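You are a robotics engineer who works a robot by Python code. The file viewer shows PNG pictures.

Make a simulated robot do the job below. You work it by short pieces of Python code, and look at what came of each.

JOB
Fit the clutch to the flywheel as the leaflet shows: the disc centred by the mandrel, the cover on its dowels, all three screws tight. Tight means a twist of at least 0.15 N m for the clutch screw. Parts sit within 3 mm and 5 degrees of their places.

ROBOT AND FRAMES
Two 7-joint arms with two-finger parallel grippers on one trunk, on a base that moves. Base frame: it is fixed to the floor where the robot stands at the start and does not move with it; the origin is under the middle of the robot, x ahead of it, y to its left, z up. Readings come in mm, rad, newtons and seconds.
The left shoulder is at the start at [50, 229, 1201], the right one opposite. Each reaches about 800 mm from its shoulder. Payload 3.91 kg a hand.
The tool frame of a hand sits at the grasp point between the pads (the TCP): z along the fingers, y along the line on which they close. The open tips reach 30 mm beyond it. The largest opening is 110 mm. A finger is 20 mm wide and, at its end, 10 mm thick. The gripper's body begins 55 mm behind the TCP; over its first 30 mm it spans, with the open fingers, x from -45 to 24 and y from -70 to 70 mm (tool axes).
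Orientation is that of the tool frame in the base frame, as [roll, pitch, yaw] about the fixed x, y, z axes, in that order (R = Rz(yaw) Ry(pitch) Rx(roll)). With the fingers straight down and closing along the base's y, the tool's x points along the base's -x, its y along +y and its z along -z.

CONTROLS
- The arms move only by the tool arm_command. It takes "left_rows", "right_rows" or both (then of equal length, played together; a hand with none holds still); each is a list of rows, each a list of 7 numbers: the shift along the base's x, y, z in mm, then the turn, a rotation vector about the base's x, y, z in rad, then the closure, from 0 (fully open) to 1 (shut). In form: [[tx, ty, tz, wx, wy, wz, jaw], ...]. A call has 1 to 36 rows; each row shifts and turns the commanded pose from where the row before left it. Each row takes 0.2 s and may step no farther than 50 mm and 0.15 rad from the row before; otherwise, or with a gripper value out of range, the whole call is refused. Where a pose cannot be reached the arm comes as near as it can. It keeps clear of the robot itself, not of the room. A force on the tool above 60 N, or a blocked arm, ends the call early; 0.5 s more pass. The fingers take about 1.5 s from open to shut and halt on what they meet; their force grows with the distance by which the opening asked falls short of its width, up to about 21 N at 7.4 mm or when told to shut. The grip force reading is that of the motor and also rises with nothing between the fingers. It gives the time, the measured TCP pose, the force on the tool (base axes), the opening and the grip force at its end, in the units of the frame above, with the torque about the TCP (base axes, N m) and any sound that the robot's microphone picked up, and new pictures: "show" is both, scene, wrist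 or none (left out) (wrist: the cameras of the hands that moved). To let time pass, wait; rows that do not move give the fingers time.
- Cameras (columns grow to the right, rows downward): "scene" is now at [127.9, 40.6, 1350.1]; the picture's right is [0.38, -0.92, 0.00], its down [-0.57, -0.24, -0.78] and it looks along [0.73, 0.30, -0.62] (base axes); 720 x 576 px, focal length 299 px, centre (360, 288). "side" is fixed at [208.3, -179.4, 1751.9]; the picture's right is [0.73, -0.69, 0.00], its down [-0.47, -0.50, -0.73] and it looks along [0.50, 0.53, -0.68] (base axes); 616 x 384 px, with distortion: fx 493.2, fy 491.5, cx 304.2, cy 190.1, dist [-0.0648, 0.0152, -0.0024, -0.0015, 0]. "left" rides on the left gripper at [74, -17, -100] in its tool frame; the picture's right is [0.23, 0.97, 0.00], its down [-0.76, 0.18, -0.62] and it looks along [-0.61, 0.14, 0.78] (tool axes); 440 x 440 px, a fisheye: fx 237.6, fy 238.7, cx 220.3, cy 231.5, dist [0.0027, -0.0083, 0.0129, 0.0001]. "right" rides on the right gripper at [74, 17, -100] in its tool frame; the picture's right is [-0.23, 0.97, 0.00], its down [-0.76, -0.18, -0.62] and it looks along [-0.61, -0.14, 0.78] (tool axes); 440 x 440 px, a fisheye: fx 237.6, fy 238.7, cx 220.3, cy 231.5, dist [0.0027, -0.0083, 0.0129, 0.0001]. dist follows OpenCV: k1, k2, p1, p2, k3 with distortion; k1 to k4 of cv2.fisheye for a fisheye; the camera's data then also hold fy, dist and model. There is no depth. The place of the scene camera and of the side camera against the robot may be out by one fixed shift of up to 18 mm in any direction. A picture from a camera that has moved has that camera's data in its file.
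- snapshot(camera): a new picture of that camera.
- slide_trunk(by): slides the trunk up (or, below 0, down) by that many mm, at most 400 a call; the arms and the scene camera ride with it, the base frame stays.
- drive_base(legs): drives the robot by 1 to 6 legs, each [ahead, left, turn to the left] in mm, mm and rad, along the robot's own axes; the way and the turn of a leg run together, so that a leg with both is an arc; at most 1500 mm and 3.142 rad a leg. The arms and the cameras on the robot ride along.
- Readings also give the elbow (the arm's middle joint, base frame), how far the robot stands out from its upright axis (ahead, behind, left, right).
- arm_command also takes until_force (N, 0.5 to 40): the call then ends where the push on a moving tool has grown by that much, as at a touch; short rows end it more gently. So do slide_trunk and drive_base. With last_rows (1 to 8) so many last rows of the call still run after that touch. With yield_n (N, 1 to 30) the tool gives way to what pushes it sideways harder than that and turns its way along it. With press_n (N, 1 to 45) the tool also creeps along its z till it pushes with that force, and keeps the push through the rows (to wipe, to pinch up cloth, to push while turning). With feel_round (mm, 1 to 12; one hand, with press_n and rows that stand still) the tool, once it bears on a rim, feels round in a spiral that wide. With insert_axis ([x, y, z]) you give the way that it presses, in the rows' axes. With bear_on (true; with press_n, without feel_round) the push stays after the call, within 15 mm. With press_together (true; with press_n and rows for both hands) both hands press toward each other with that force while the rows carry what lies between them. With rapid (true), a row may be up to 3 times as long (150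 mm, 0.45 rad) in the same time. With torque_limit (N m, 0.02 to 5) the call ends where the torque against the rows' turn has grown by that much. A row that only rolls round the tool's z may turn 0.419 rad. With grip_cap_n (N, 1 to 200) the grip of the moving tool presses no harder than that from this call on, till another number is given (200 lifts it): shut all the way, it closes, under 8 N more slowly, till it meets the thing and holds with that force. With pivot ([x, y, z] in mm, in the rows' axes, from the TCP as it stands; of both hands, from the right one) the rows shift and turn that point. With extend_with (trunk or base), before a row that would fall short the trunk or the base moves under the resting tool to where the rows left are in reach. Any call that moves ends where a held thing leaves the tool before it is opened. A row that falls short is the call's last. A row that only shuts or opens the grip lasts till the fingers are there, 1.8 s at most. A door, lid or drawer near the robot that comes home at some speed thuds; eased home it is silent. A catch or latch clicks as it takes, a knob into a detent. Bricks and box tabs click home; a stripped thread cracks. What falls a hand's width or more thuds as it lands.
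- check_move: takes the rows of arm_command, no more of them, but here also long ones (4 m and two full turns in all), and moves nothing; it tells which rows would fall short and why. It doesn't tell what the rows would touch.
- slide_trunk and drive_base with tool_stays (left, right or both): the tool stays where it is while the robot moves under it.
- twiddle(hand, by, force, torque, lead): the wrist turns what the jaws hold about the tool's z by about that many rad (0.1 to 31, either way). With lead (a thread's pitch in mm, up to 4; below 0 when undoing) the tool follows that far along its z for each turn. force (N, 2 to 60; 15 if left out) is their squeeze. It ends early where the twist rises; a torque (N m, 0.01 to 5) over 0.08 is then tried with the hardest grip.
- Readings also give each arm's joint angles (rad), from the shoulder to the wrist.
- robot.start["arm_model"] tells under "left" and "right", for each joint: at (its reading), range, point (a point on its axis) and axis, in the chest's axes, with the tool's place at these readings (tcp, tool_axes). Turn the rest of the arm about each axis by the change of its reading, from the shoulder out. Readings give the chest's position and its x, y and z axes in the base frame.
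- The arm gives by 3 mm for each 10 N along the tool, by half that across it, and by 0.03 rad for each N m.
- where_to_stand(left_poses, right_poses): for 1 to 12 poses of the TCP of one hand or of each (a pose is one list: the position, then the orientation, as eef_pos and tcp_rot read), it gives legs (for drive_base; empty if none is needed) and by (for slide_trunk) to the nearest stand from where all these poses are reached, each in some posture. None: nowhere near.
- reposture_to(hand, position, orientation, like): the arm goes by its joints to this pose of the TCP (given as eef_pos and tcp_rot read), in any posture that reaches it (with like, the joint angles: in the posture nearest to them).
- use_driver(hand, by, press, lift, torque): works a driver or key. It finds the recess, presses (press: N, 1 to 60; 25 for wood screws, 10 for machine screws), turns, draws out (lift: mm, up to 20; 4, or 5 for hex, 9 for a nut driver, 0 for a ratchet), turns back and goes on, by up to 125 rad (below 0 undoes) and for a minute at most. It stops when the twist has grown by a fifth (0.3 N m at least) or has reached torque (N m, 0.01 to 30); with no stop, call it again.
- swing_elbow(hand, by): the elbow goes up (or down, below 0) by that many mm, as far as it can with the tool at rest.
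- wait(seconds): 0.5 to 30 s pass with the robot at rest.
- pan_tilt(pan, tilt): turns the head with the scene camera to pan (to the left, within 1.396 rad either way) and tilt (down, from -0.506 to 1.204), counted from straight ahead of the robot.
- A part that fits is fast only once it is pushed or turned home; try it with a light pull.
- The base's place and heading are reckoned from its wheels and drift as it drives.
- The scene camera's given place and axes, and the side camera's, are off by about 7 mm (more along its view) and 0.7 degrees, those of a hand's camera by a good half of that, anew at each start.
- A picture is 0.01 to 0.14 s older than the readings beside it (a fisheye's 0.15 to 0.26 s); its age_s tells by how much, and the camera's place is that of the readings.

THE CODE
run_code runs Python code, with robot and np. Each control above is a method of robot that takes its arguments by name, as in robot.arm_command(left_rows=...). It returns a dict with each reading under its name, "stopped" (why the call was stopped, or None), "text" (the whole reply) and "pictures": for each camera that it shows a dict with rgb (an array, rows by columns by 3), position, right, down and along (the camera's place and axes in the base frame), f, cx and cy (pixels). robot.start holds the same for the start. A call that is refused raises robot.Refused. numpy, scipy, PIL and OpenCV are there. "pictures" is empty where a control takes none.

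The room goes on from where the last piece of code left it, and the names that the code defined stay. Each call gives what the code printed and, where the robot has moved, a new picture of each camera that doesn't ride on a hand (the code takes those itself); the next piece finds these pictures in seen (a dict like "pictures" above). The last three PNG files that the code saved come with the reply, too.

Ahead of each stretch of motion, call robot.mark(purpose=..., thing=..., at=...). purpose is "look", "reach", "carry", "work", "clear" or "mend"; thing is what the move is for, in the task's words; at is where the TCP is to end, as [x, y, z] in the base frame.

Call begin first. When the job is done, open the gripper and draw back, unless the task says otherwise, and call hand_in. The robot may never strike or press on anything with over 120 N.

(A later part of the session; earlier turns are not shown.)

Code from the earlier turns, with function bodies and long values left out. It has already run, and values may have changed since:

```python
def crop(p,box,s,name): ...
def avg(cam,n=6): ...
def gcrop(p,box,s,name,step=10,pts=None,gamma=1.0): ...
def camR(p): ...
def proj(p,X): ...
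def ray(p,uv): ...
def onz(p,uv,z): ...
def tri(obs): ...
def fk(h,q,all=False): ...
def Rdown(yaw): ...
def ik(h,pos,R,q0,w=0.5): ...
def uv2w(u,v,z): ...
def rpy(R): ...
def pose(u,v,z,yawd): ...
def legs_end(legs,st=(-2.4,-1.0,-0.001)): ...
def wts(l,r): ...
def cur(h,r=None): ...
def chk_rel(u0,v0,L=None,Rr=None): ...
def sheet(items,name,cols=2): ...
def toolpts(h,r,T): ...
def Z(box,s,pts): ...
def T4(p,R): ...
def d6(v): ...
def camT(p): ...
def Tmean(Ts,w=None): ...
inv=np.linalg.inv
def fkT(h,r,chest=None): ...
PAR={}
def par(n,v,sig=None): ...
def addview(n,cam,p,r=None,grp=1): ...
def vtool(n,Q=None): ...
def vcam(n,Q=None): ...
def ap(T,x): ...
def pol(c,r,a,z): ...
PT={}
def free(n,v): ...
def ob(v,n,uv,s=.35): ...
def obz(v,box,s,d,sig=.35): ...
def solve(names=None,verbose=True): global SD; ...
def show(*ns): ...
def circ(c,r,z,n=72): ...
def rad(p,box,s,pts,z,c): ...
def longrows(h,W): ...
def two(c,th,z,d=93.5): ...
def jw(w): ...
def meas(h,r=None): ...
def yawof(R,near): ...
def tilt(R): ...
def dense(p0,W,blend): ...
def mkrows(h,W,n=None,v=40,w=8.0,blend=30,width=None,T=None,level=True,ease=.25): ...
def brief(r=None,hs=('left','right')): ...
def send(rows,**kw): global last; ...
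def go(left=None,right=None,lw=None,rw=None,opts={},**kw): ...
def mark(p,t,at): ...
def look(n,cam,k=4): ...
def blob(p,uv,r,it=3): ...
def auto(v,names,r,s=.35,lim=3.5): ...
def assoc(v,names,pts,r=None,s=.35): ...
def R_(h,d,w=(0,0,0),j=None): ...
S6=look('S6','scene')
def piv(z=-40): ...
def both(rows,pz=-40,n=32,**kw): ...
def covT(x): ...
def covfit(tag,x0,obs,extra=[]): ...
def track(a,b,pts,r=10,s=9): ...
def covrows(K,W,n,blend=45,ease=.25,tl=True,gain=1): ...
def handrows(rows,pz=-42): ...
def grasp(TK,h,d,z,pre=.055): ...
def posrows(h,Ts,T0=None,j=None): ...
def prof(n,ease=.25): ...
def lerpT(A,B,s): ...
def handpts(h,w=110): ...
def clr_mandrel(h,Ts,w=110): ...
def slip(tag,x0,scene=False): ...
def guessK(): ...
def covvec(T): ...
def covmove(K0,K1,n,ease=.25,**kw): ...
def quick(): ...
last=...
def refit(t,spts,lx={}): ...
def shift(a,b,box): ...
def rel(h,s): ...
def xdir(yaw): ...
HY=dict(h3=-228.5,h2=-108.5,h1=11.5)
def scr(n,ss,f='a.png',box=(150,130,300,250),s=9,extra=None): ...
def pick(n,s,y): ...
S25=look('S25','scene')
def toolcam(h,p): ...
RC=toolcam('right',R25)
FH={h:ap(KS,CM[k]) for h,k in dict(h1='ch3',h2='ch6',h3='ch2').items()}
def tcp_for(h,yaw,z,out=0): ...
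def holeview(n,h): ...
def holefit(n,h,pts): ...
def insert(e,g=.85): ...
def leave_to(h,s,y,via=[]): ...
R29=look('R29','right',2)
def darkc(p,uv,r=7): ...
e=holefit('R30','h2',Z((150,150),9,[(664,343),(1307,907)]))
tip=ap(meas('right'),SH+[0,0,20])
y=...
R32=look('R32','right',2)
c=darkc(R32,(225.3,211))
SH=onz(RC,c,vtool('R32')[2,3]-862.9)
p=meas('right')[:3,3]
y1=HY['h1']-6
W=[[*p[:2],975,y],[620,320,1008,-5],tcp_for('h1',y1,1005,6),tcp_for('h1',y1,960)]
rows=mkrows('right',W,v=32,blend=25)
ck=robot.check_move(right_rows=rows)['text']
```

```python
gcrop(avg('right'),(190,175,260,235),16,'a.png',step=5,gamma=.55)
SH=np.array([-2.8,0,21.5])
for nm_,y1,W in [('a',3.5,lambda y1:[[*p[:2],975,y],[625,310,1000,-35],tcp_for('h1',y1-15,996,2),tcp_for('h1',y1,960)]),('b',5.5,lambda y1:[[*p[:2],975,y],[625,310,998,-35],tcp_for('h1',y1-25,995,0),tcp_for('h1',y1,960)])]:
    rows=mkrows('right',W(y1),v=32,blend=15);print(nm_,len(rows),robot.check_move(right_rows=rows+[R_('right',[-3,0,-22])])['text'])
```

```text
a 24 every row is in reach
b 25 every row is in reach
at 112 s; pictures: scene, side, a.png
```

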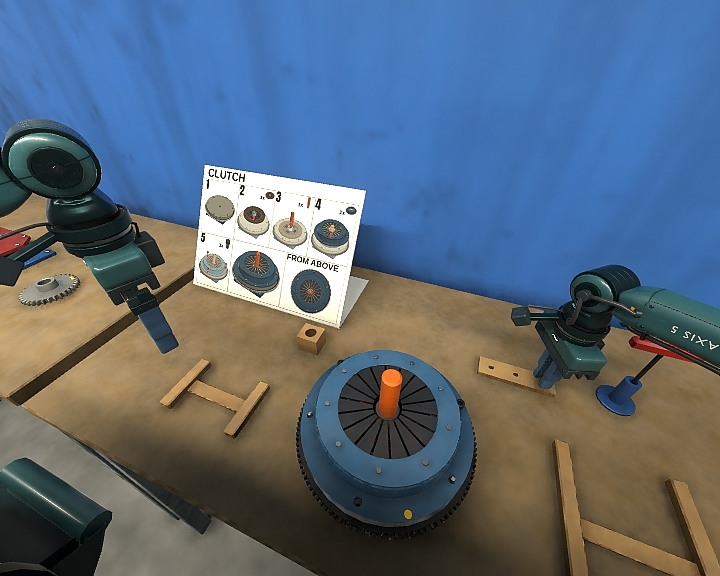

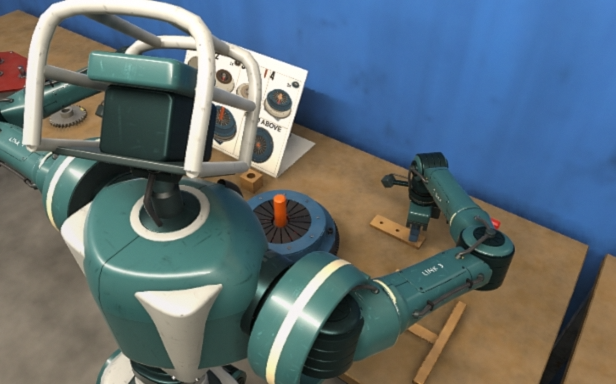

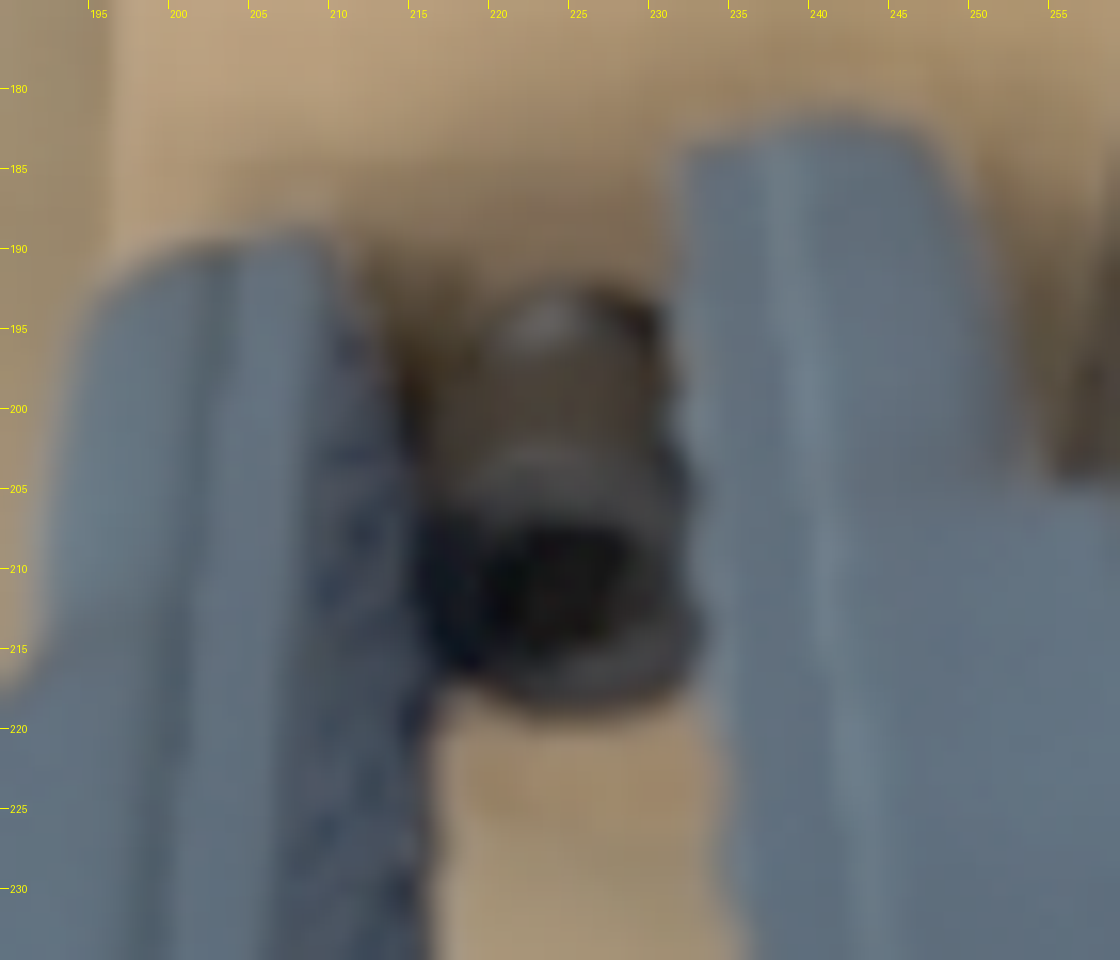

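```python
SH=onz(RC,(225.2,211.0),21.8);print(SH)
y1=5.5
mark('carry','clutch screw',tcp_for('h1',y1,943))
go(right=[[*p[:2],985,y],[625,305,1003,-35],tcp_for('h1',y1-25,999,1),tcp_for('h1',y1,961)],v=32,blend=15)
R33=look('R33','right');holeview('R33','h1')
gcrop(R33,(0,40,440,310),3.5,'b.png',step=20,gamma=.7)
```

```text
[-3.64 -0.24 21.8 ]
t 117.6 stopped: None chest [348.9, 260.2, 1192.8]
right [565.86 392.92 960.09] yaw 5.60 tilt [ 2.15 -4.25] F [0.2, -0.3, -0.3] M [-0.01, -0.01, -0.02] w 12.0 g 20.8 q [1.496, -0.072, -1.665, 1.97, -1.679, 1.518, -0.997]
  >> ["right joints allow a turn about the tool's z of: [4.014, -1.92]"]
at 118 s; pictures: scene, side, a.png, b.png
```

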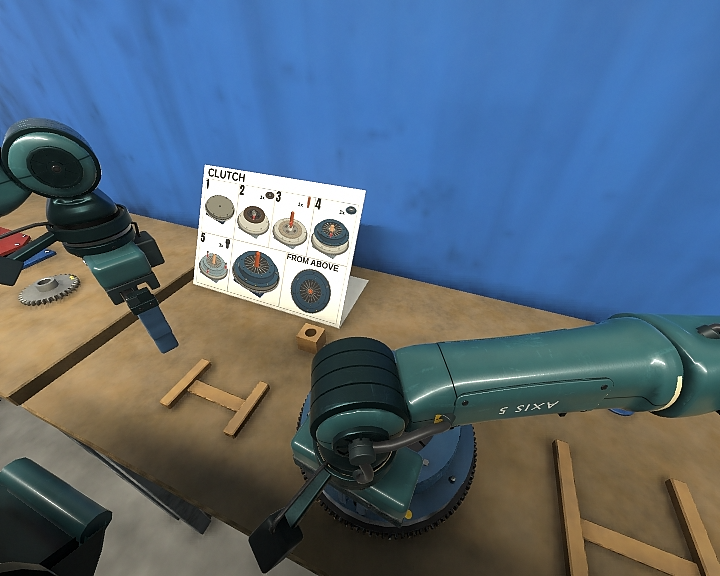

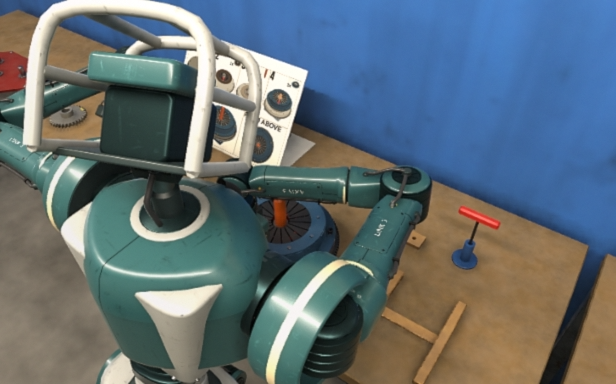

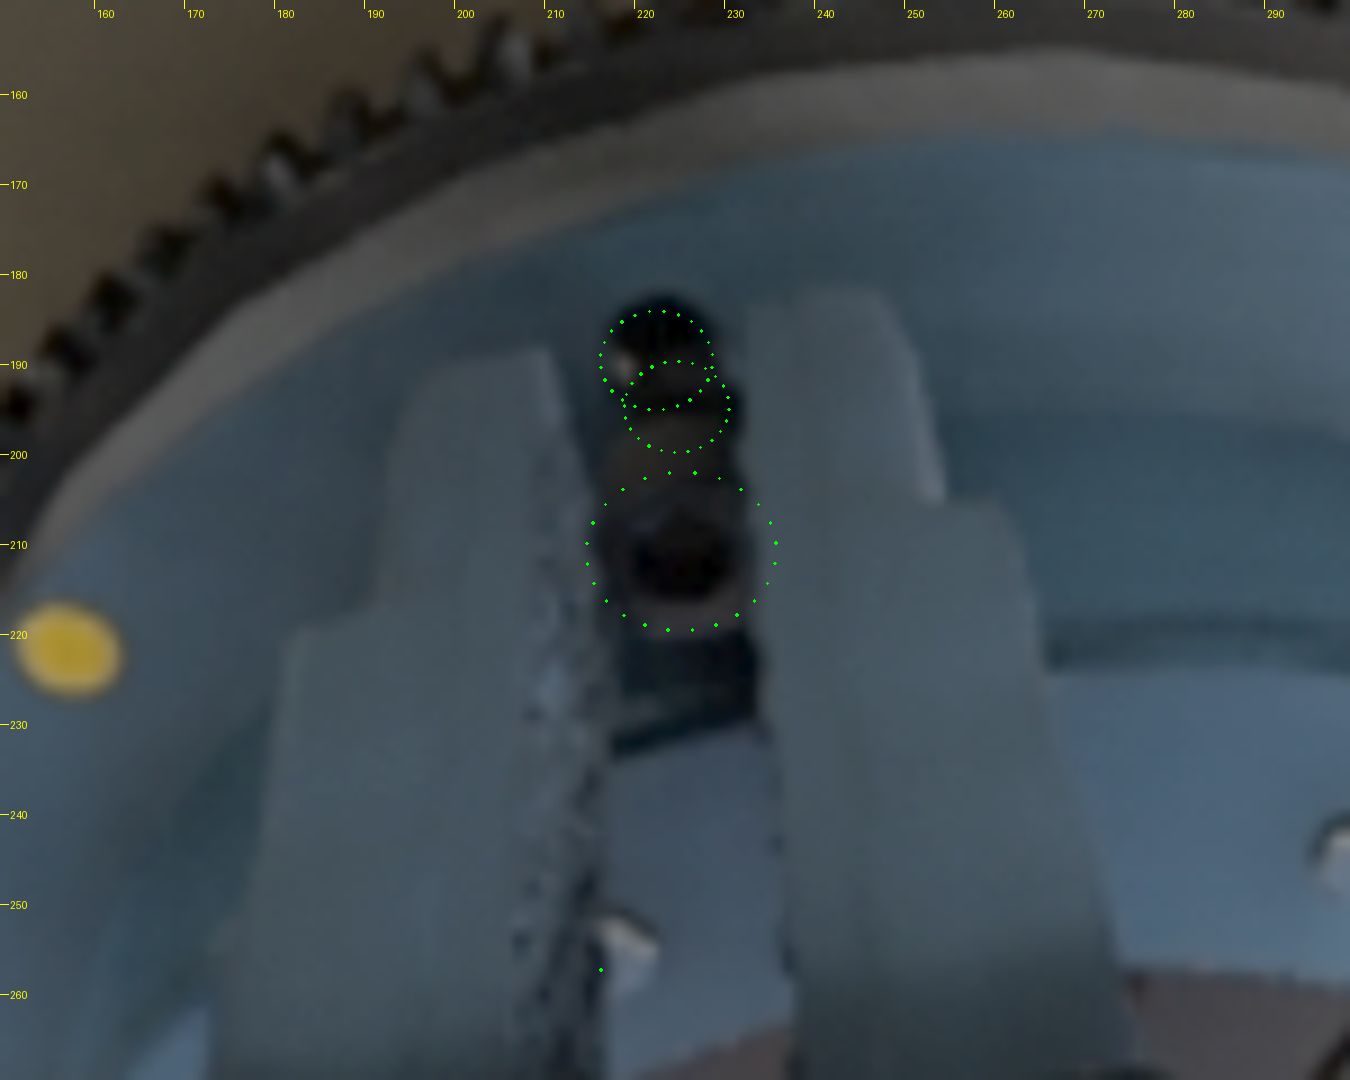

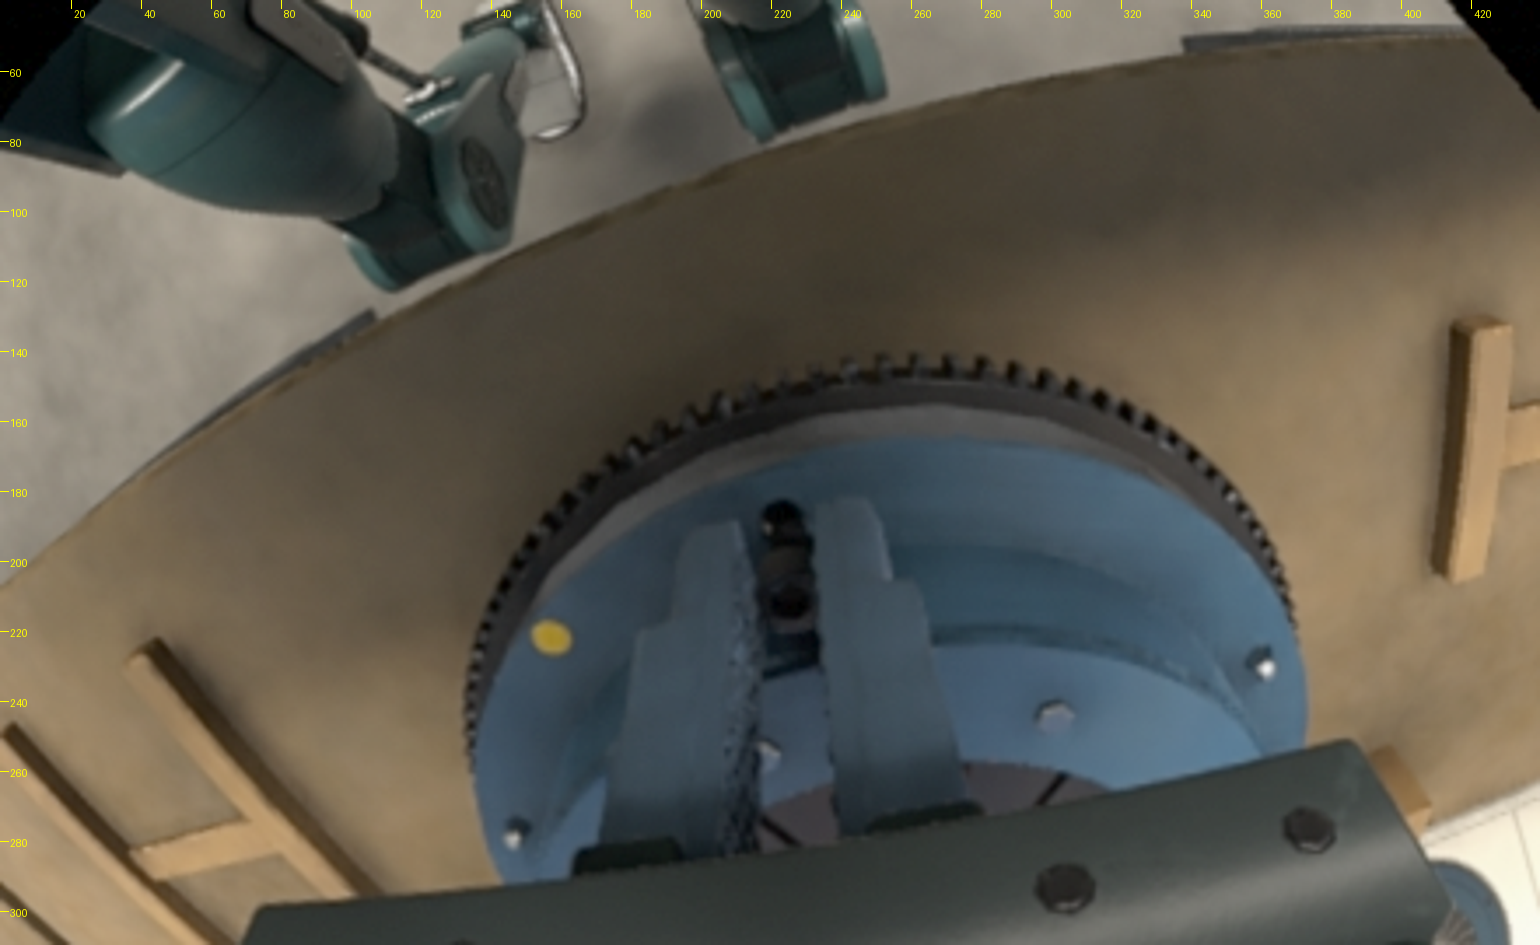

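```python
e=holefit('R33','h1',Z((150,150),9,[(662,342),(70,650)])+Z((0,40),3.5,[(1056,719)]))
insert(e)
# key handle
ka=tri([(vcam('S1'),Z((470,325),6,[(962,121)])[0]),(vcam('D0'),Z((360,195),7,[(706,103)])[0]),(vcam('R19'),Z((0,40),3.5,[(78,338)])[0])])
kb=tri([(vcam('S1'),Z((470,325),6,[(1365,216)])[0]),(vcam('D0'),Z((360,195),7,[(968,213)])[0])])
print(ka,kb,(ka[0]+kb[0])/2,np.linalg.norm(ka[0]-kb[0]),np.degrees(np.arctan2(*(ka[0]-kb[0])[1::-1])),PAR['ks'])
```

```text
v [-0.9  -0.78 -0.34 -0.18 -0.08  0.49] tcp [566.12 392.17 960.5 ] tip [569.95 392.39 918.72] err [-0.05 -0.88 -9.72]
t 119.6 stopped: stopped in row 8 (right hand): the force on the tool changed by as much as was asked; the commanded pose now lies on the row's line, as far along as the tool got chest [349.0, 260.1, 1192.8]
right [565.12 391.58 947.59] yaw 5.57 tilt [ 1.71 -4.96] F [0.3, -0.3, -0.5] M [-0.01, -0.01, -0.01] w 11.9 g 20.2 q [1.478, -0.07, -1.693, 1.969, -1.705, 1.501, -0.997]
  >> ["right joints allow a turn about the tool's z of: [4.189, -1.92]", "stopped in row 8 (right hand): the force on the tool changed by as much as was asked; the commanded pose now lies on the row's line, as far along as the tool got"]
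tip [568.97 391.77 905.81]
(array([960.97, 135.78, 984.05]), [[0.0, -0.1], [0.0, 0.0], [0.1, 0.1]]) (array([977.49,  53.13, 985.61]), [[0.0, -0.1], [-0.0, 0.1]]) [969.23  94.45 984.83] 84.2975132183538 101.30248751545405 [969.25  95.44 900.99]
at 120 s; pictures: scene, side
```

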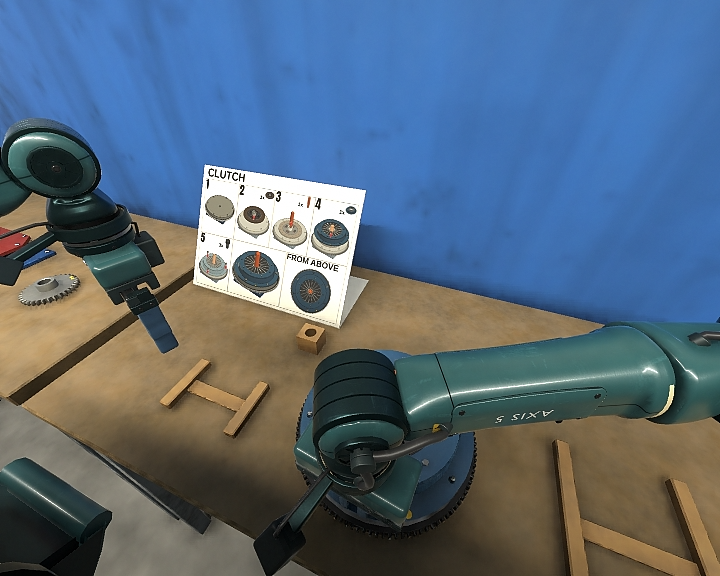

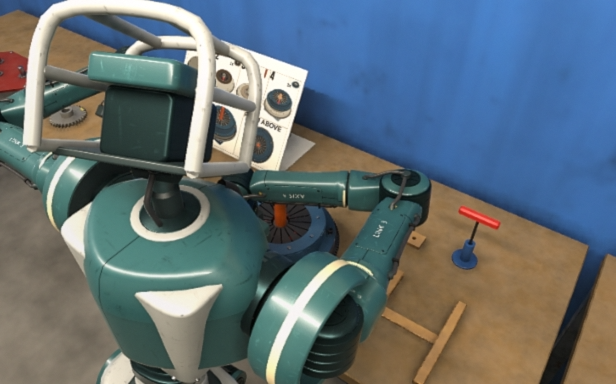

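```python
R34=look('R34','right',8);holeview('R34','h1')
c=blob(R34,proj(vcam('R34'),PT['KScy'](PAR))[0],9);print(c)
e=holefit('R34','h1',[c])
T=vtool('R34')
ex=np.vstack([circ(FH['h1'],4.5,909,24),ap(T,circ(SH,6.5,SH[2],24)),ap(T,circ(SH,6.5,SH[2]+8,24))])
sheet([gcrop(R34,(205,180,245,225),18,None,step=5,gamma=.4,pts=proj(vcam('R34'),ex)),gcrop(R33,(205,180,245,225),18,None,step=5,gamma=.4)],'b.png')
sheet([gcrop(S25,(345,490,370,515),28,None,step=5,gamma=.4,pts=proj(vcam('S25'),np.vstack([circ(FH['h1'],4.5,909,24),circ(FH['h1'],4,905,24)]))),gcrop(S6,(345,490,370,515),28,None,step=5,gamma=.4,pts=proj(vcam('S6'),circ(FH['h1'],4,905,24)))],'c.png')
```

```text
[154.56 231.13]
v [-0.45  0.02 -0.29  0.06 -0.09 -0.1 ] tcp [565.56 391.73 947.99] tip [569.39 391.92 906.21] err [ 0.5  -0.41  2.79]
at 120 s; pictures: a.png, b.png, c.png
```

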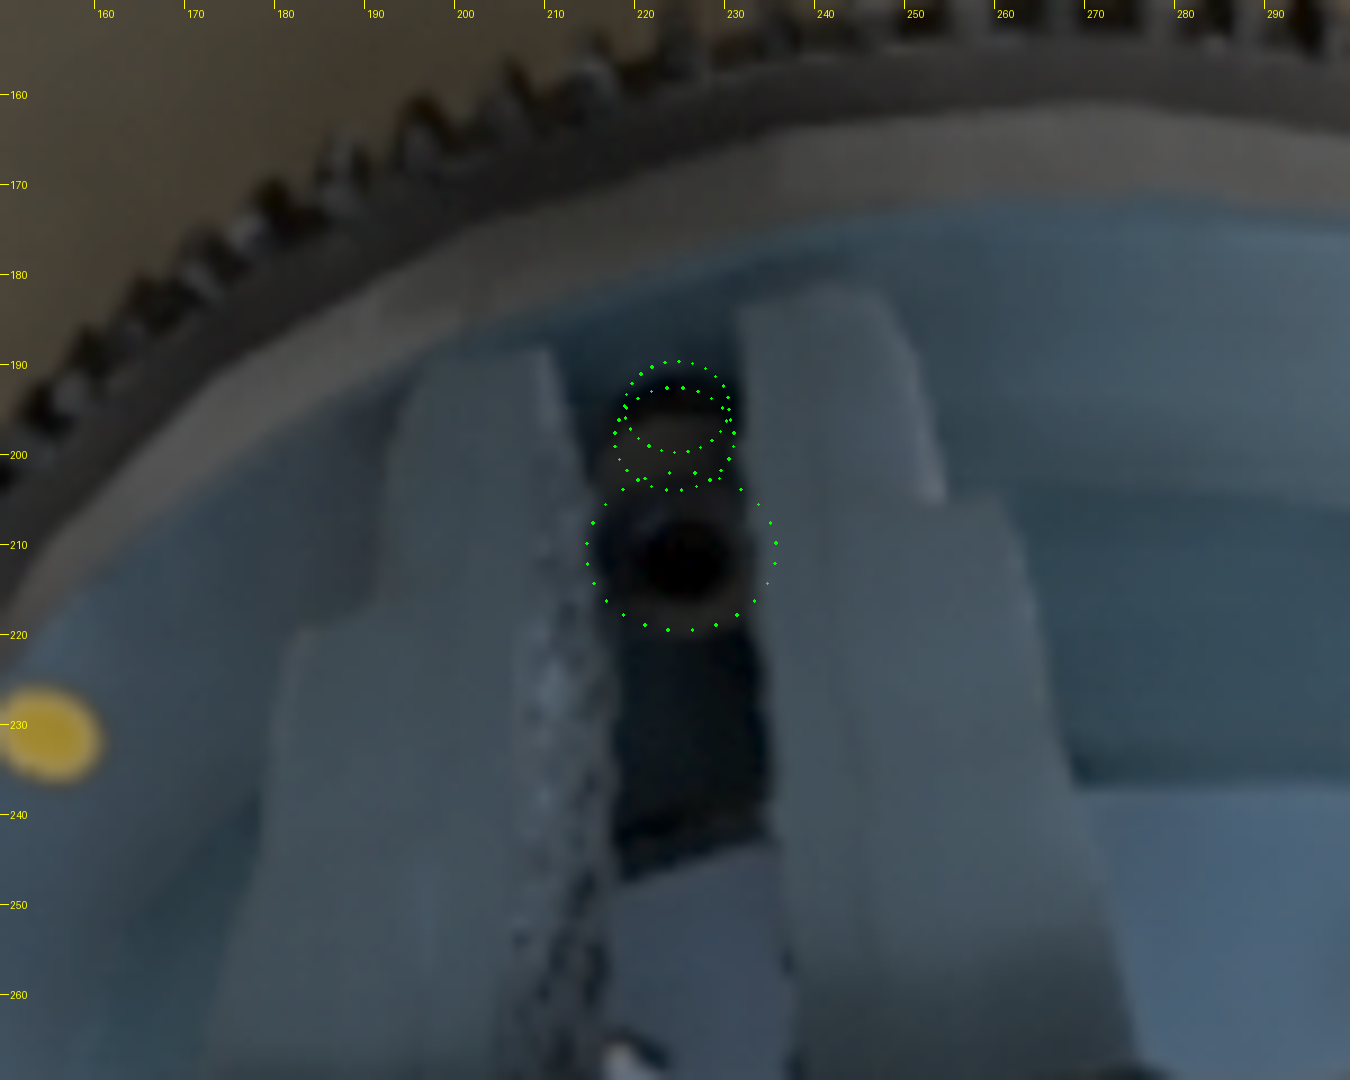

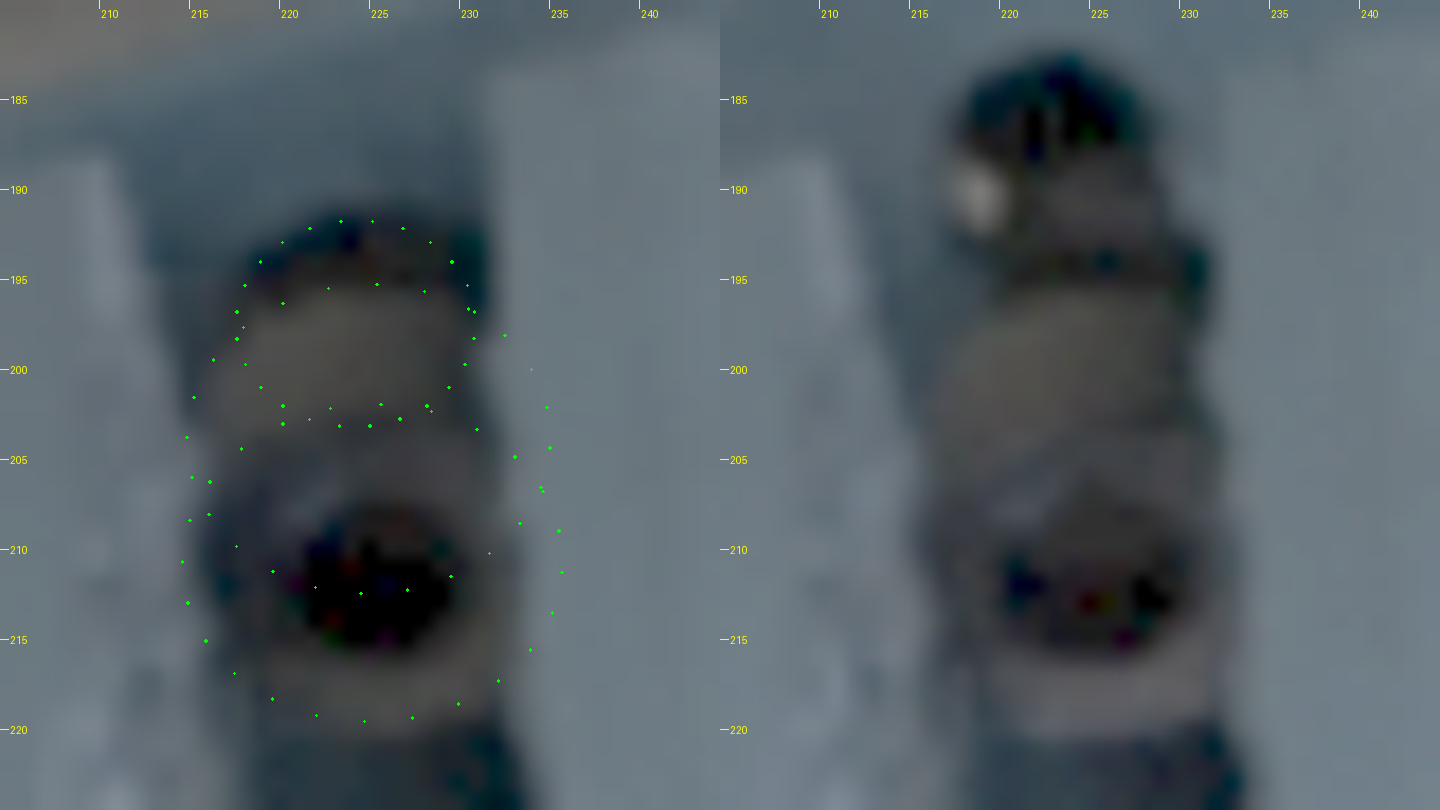

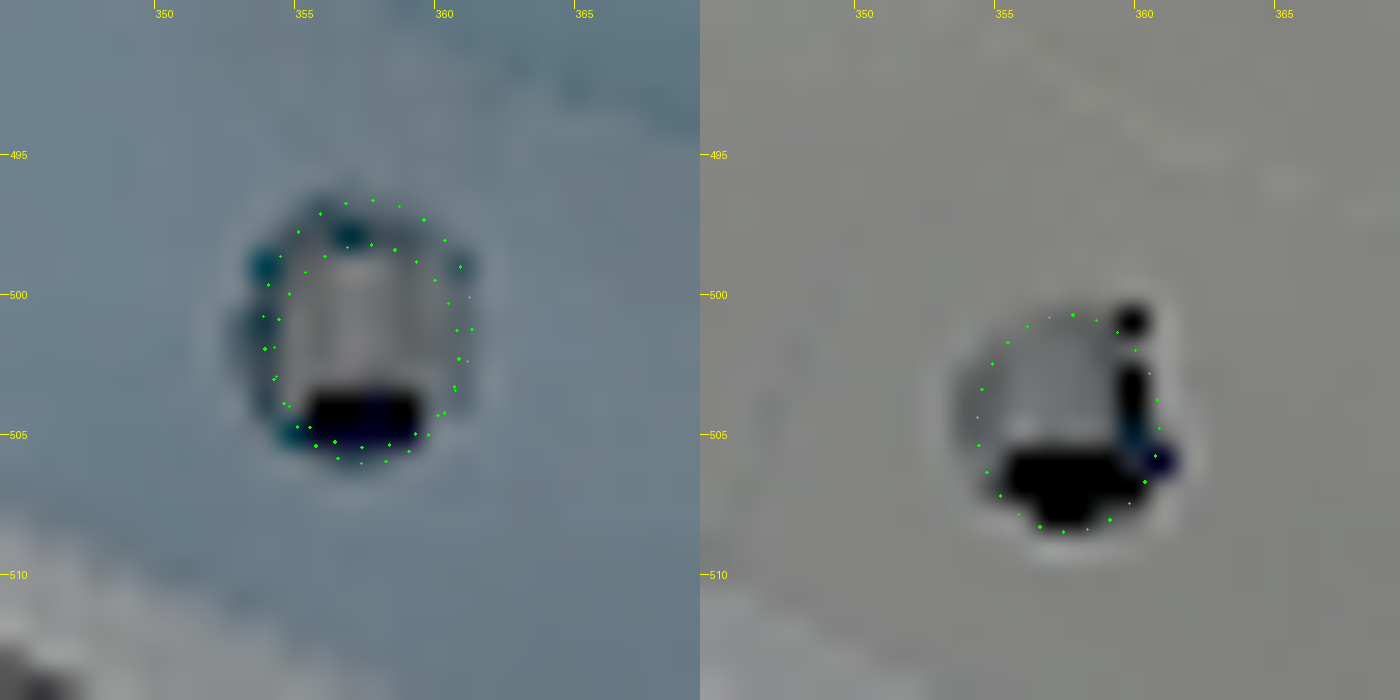

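```python
mark('work','clutch screw',tcp_for('h1',y1,943))
send({'right':[R_('right',[.4,-.8,0])]+[R_('right',[0,0,-1.5])]*6},until_force=8)
print('tip',ap(meas('right'),SH+[0,0,20]))
R35=look('R35','right',4);holeview('R35','h1')
```

```text
t 121.8 stopped: stopped in row 7 (right hand): the force on the tool changed by as much as was asked; the commanded pose now lies on the row's line, as far along as the tool got chest [348.9, 260.2, 1192.8]
right [565.8  391.54 942.84] yaw 5.49 tilt [ 2.21 -5.2 ] F [0.2, -0.4, 0.3] M [-0.02, -0.01, 0.05] w 11.9 g 21.0 q [1.471, -0.066, -1.705, 1.967, -1.717, 1.492, -0.998]
  >> ["right joints allow a turn about the tool's z of: [4.189, -1.92]", "stopped in row 7 (right hand): the force on the tool changed by as much as was asked; the commanded pose now lies on the row's line, as far along as the tool got"]
tip [569.66 391.74 901.06]
at 122 s; pictures: scene, side, a.png
```

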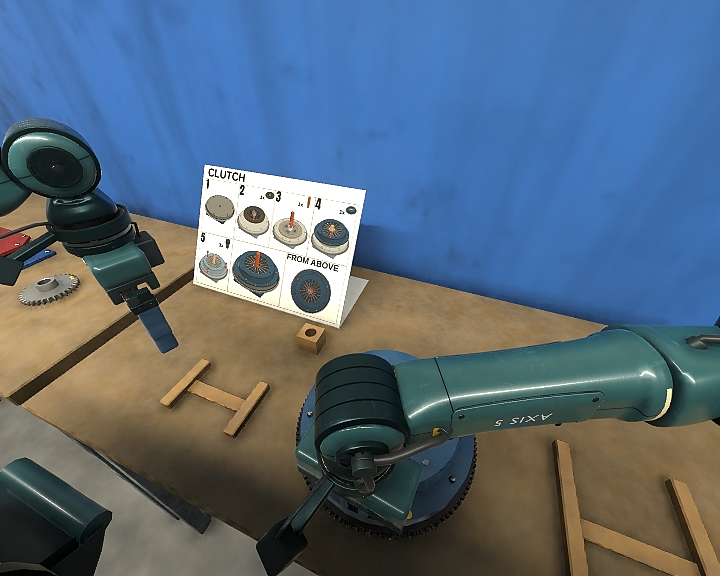

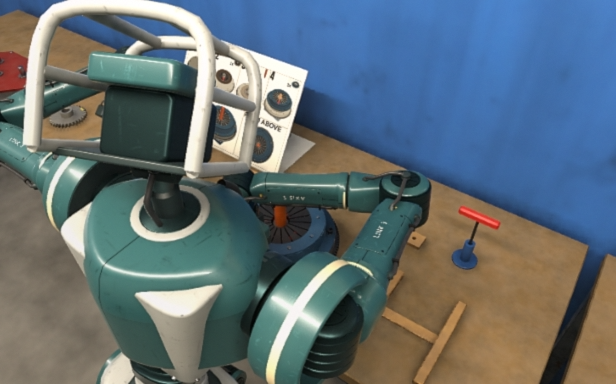

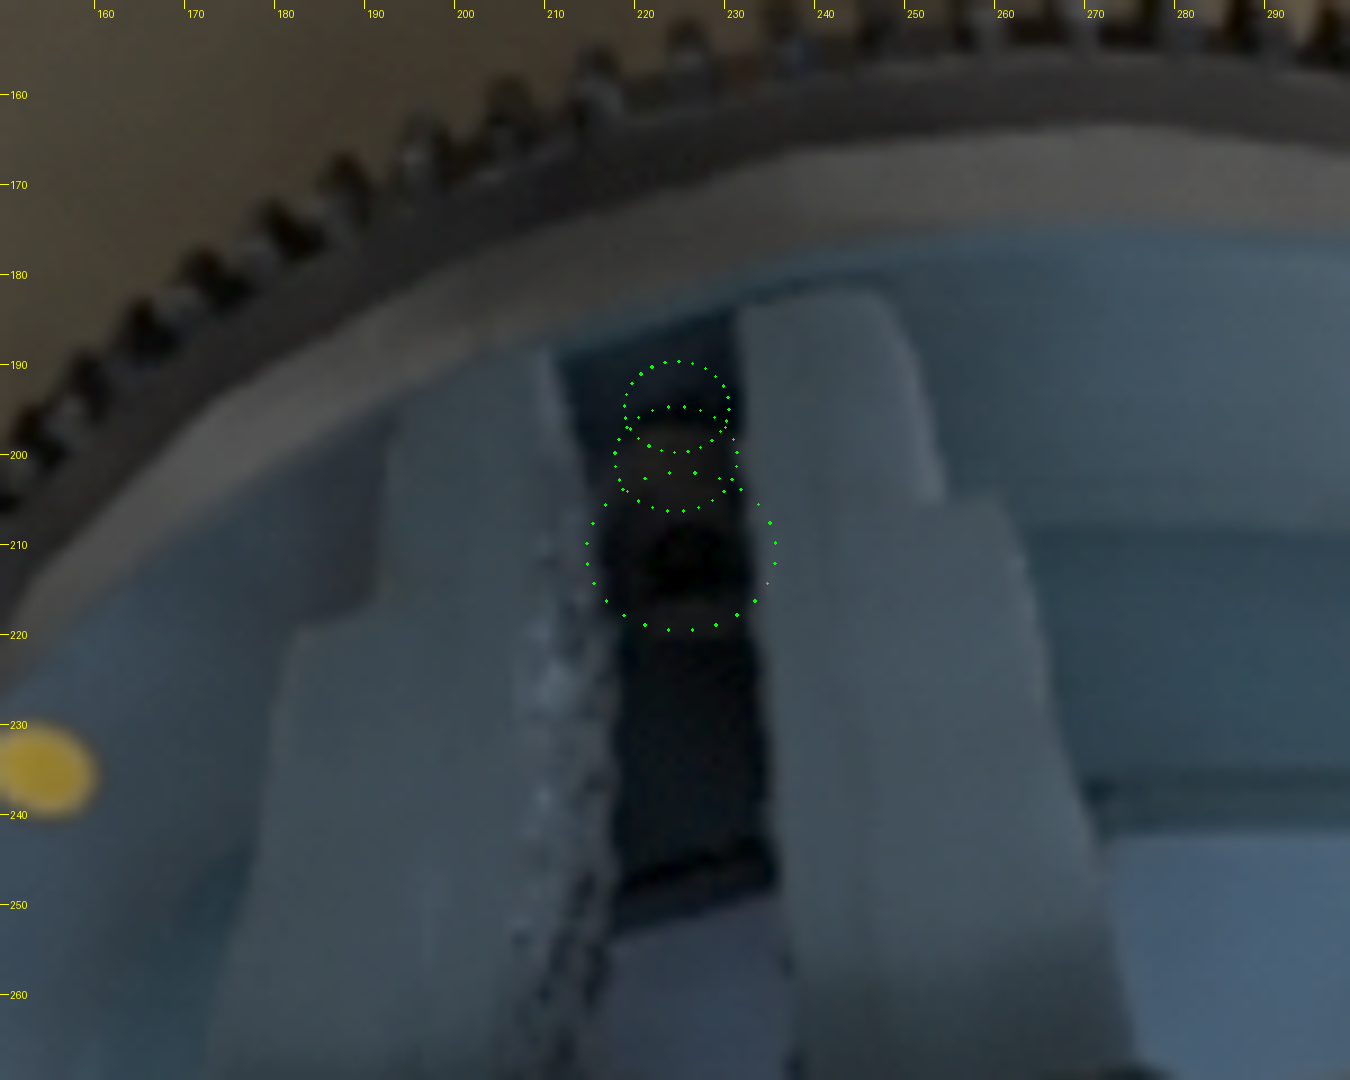

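```python
KEY=np.array([969.2,95.0,984.8]);ky=-78.6
p=meas('right')[:3,3]
W=[[*p[:2],990,0],[650,290,1015,-35],[*KEY[:2],1060,ky],[*KEY[:2],1030,ky]]
rows=mkrows('right',W,v=34,blend=15,width=36);ck=robot.check_move(right_rows=rows)['text'];print(len(rows),ck)
if ck.startswith('every'):
    mark('clear','clutch screw',[*p[:2],990])
    send({'right':[R_('right',[0,0,0],j=jw(24))]})
    mark('reach','key',[*KEY[:2],940])
    for r in rows[:6]: r[6]=jw(24)
    send({'right':rows})
    R36=look('R36','right');S36=look('S36','scene')
    hd=np.array([np.cos(np.radians(101.4)),np.sin(np.radians(101.4)),0]);hn=np.array([hd[1],-hd[0],0])
    kp=np.array([KEY+hd*s+9*(hn*np.cos(a)+np.array([0,0,1])*np.sin(a)) for s in(-42.5,0,42.5) for a in np.radians(np.arange(22.5,360,45))])
    gcrop(R36,(130,90,330,290),6,'a.png',pts=proj(vcam('R36'),np.vstack([kp,circ(PAR['ks'],11,901,24)])))
    gcrop(S36,(285,340,485,550),6,'b.png',pts=proj(vcam('S36'),np.vstack([circ(FH[h],6.5,921,16) for h in FH])),gamma=.7)
```

```text
24 every row is in reach
t 122.3 stopped: None chest [348.9, 260.2, 1192.8]
right [564.9  391.68 943.2 ] yaw 5.57 tilt [ 1.3  -5.67] F [0.9, 0.6, -0.2] M [-0.01, 0.0, 0.03] w 24.0 g 0.2 q [1.471, -0.072, -1.705, 1.963, -1.716, 1.494, -0.997]
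  >> ["right joints allow a turn about the tool's z of: [4.189, -1.92]"]
t 127.4 stopped: None chest [349.0, 260.2, 1192.8]
right [ 969.01   95.21 1030.13] yaw -78.23 tilt [-2.08  0.2 ] F [-0.3, -0.3, 0.7] M [0.0, 0.0, -0.01] w 35.9 g 0.0 q [1.583, 0.674, -1.497, 1.173, -1.595, 1.651, -1.084]
  >> ["right joints allow a turn about the tool's z of: [4.014, -1.92]"]
at 127 s; pictures: scene, side, a.png, b.png
```

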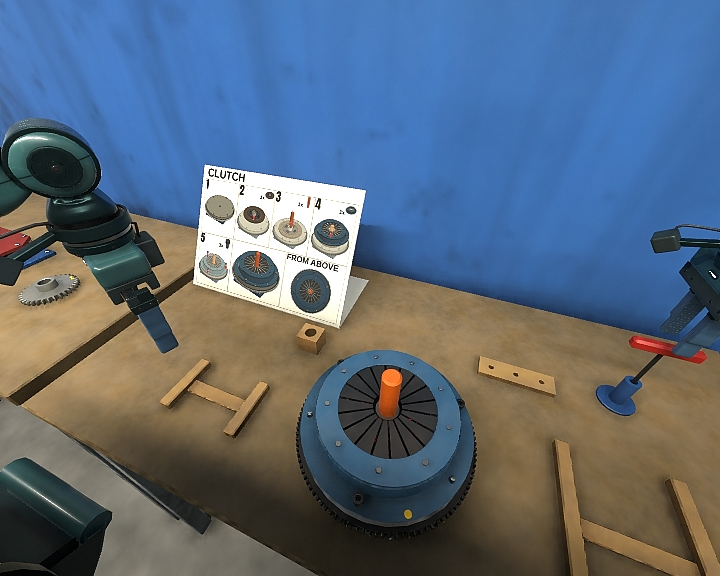

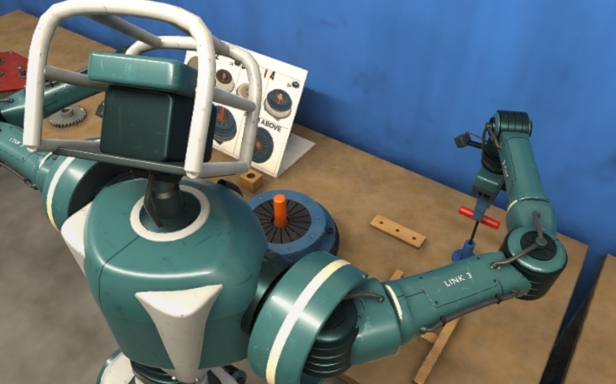

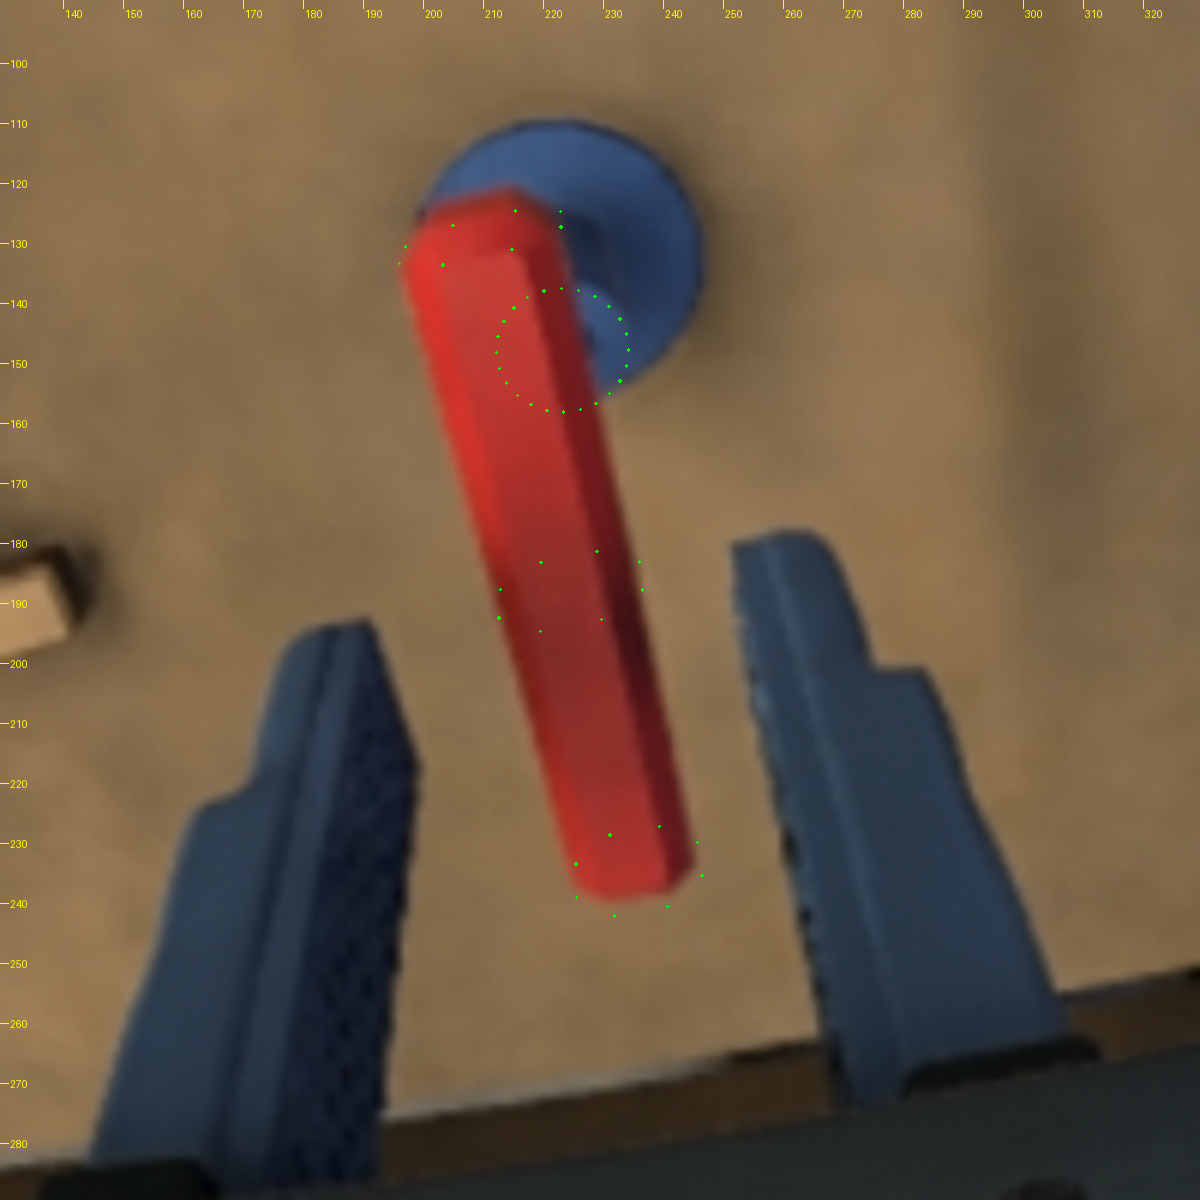

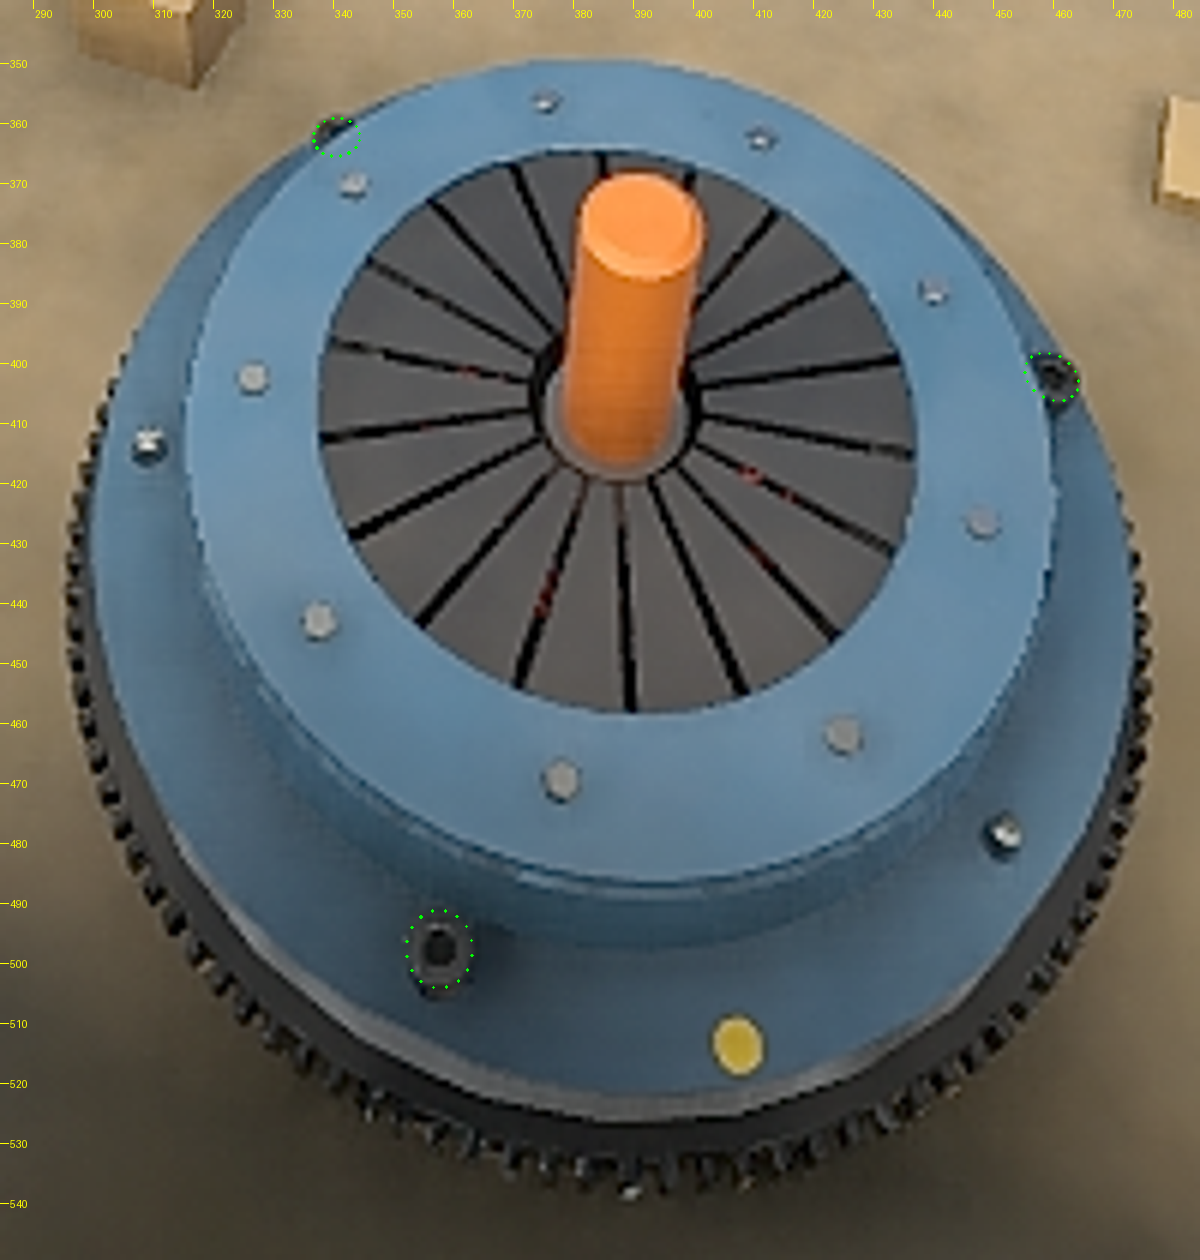

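```python
T=vtool('R36');d=T[:3,:3]@np.array([1.4,-.3,0])
send({'right':[R_('right',[d[0]*k,d[1]*k,-80*k]) for k in(.1,.2,.25,.25,.14,.06)]})
send({'right':[R_('right',[0,0,-2.5])]*6},until_force=3)
R37=look('R37','right');gcrop(R37,(110,110,330,310),5,'a.png',pts=proj(vcam('R37'),np.vstack([kp,circ(PAR['ks'],11,901,24)])))
gcrop(avg('side'),(440,150,530,280),9,'b.png')
gcrop(avg('scene'),(580,280,720,430),7,'c.png')
```

```text
t 128.9 stopped: None chest [349.0, 260.1, 1193.2]
right [967.18  96.18 950.22] yaw -78.25 tilt [-2.06  1.83] F [-0.1, 0.8, 0.2] M [-0.02, -0.02, 0.05] w 35.9 g 0.1 q [1.468, 0.67, -1.564, 1.168, -1.623, 1.489, -1.082]
  >> ["right joints allow a turn about the tool's z of: [4.014, -1.92]"]
t 130.9 stopped: stopped in row 6 (right hand): the force on the tool changed by as much as was asked; the commanded pose now lies on the row's line, as far along as the tool got chest [348.9, 260.2, 1193.2]
right [969.18  96.38 938.29] yaw -78.33 tilt [-1.86  0.01] F [0.1, 1.0, 0.4] M [0.0, 0.01, -0.01] w 35.9 g 0.1 q [1.447, 0.661, -1.567, 1.15, -1.632, 1.466, -1.089]
  >> ["right joints allow a turn about the tool's z of: [4.014, -1.92]", "stopped in row 6 (right hand): the force on the tool changed by as much as was asked; the commanded pose now lies on the row's line, as far along as the tool got"]
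at 131 s; pictures: scene, side, a.png, b.png, c.png
```

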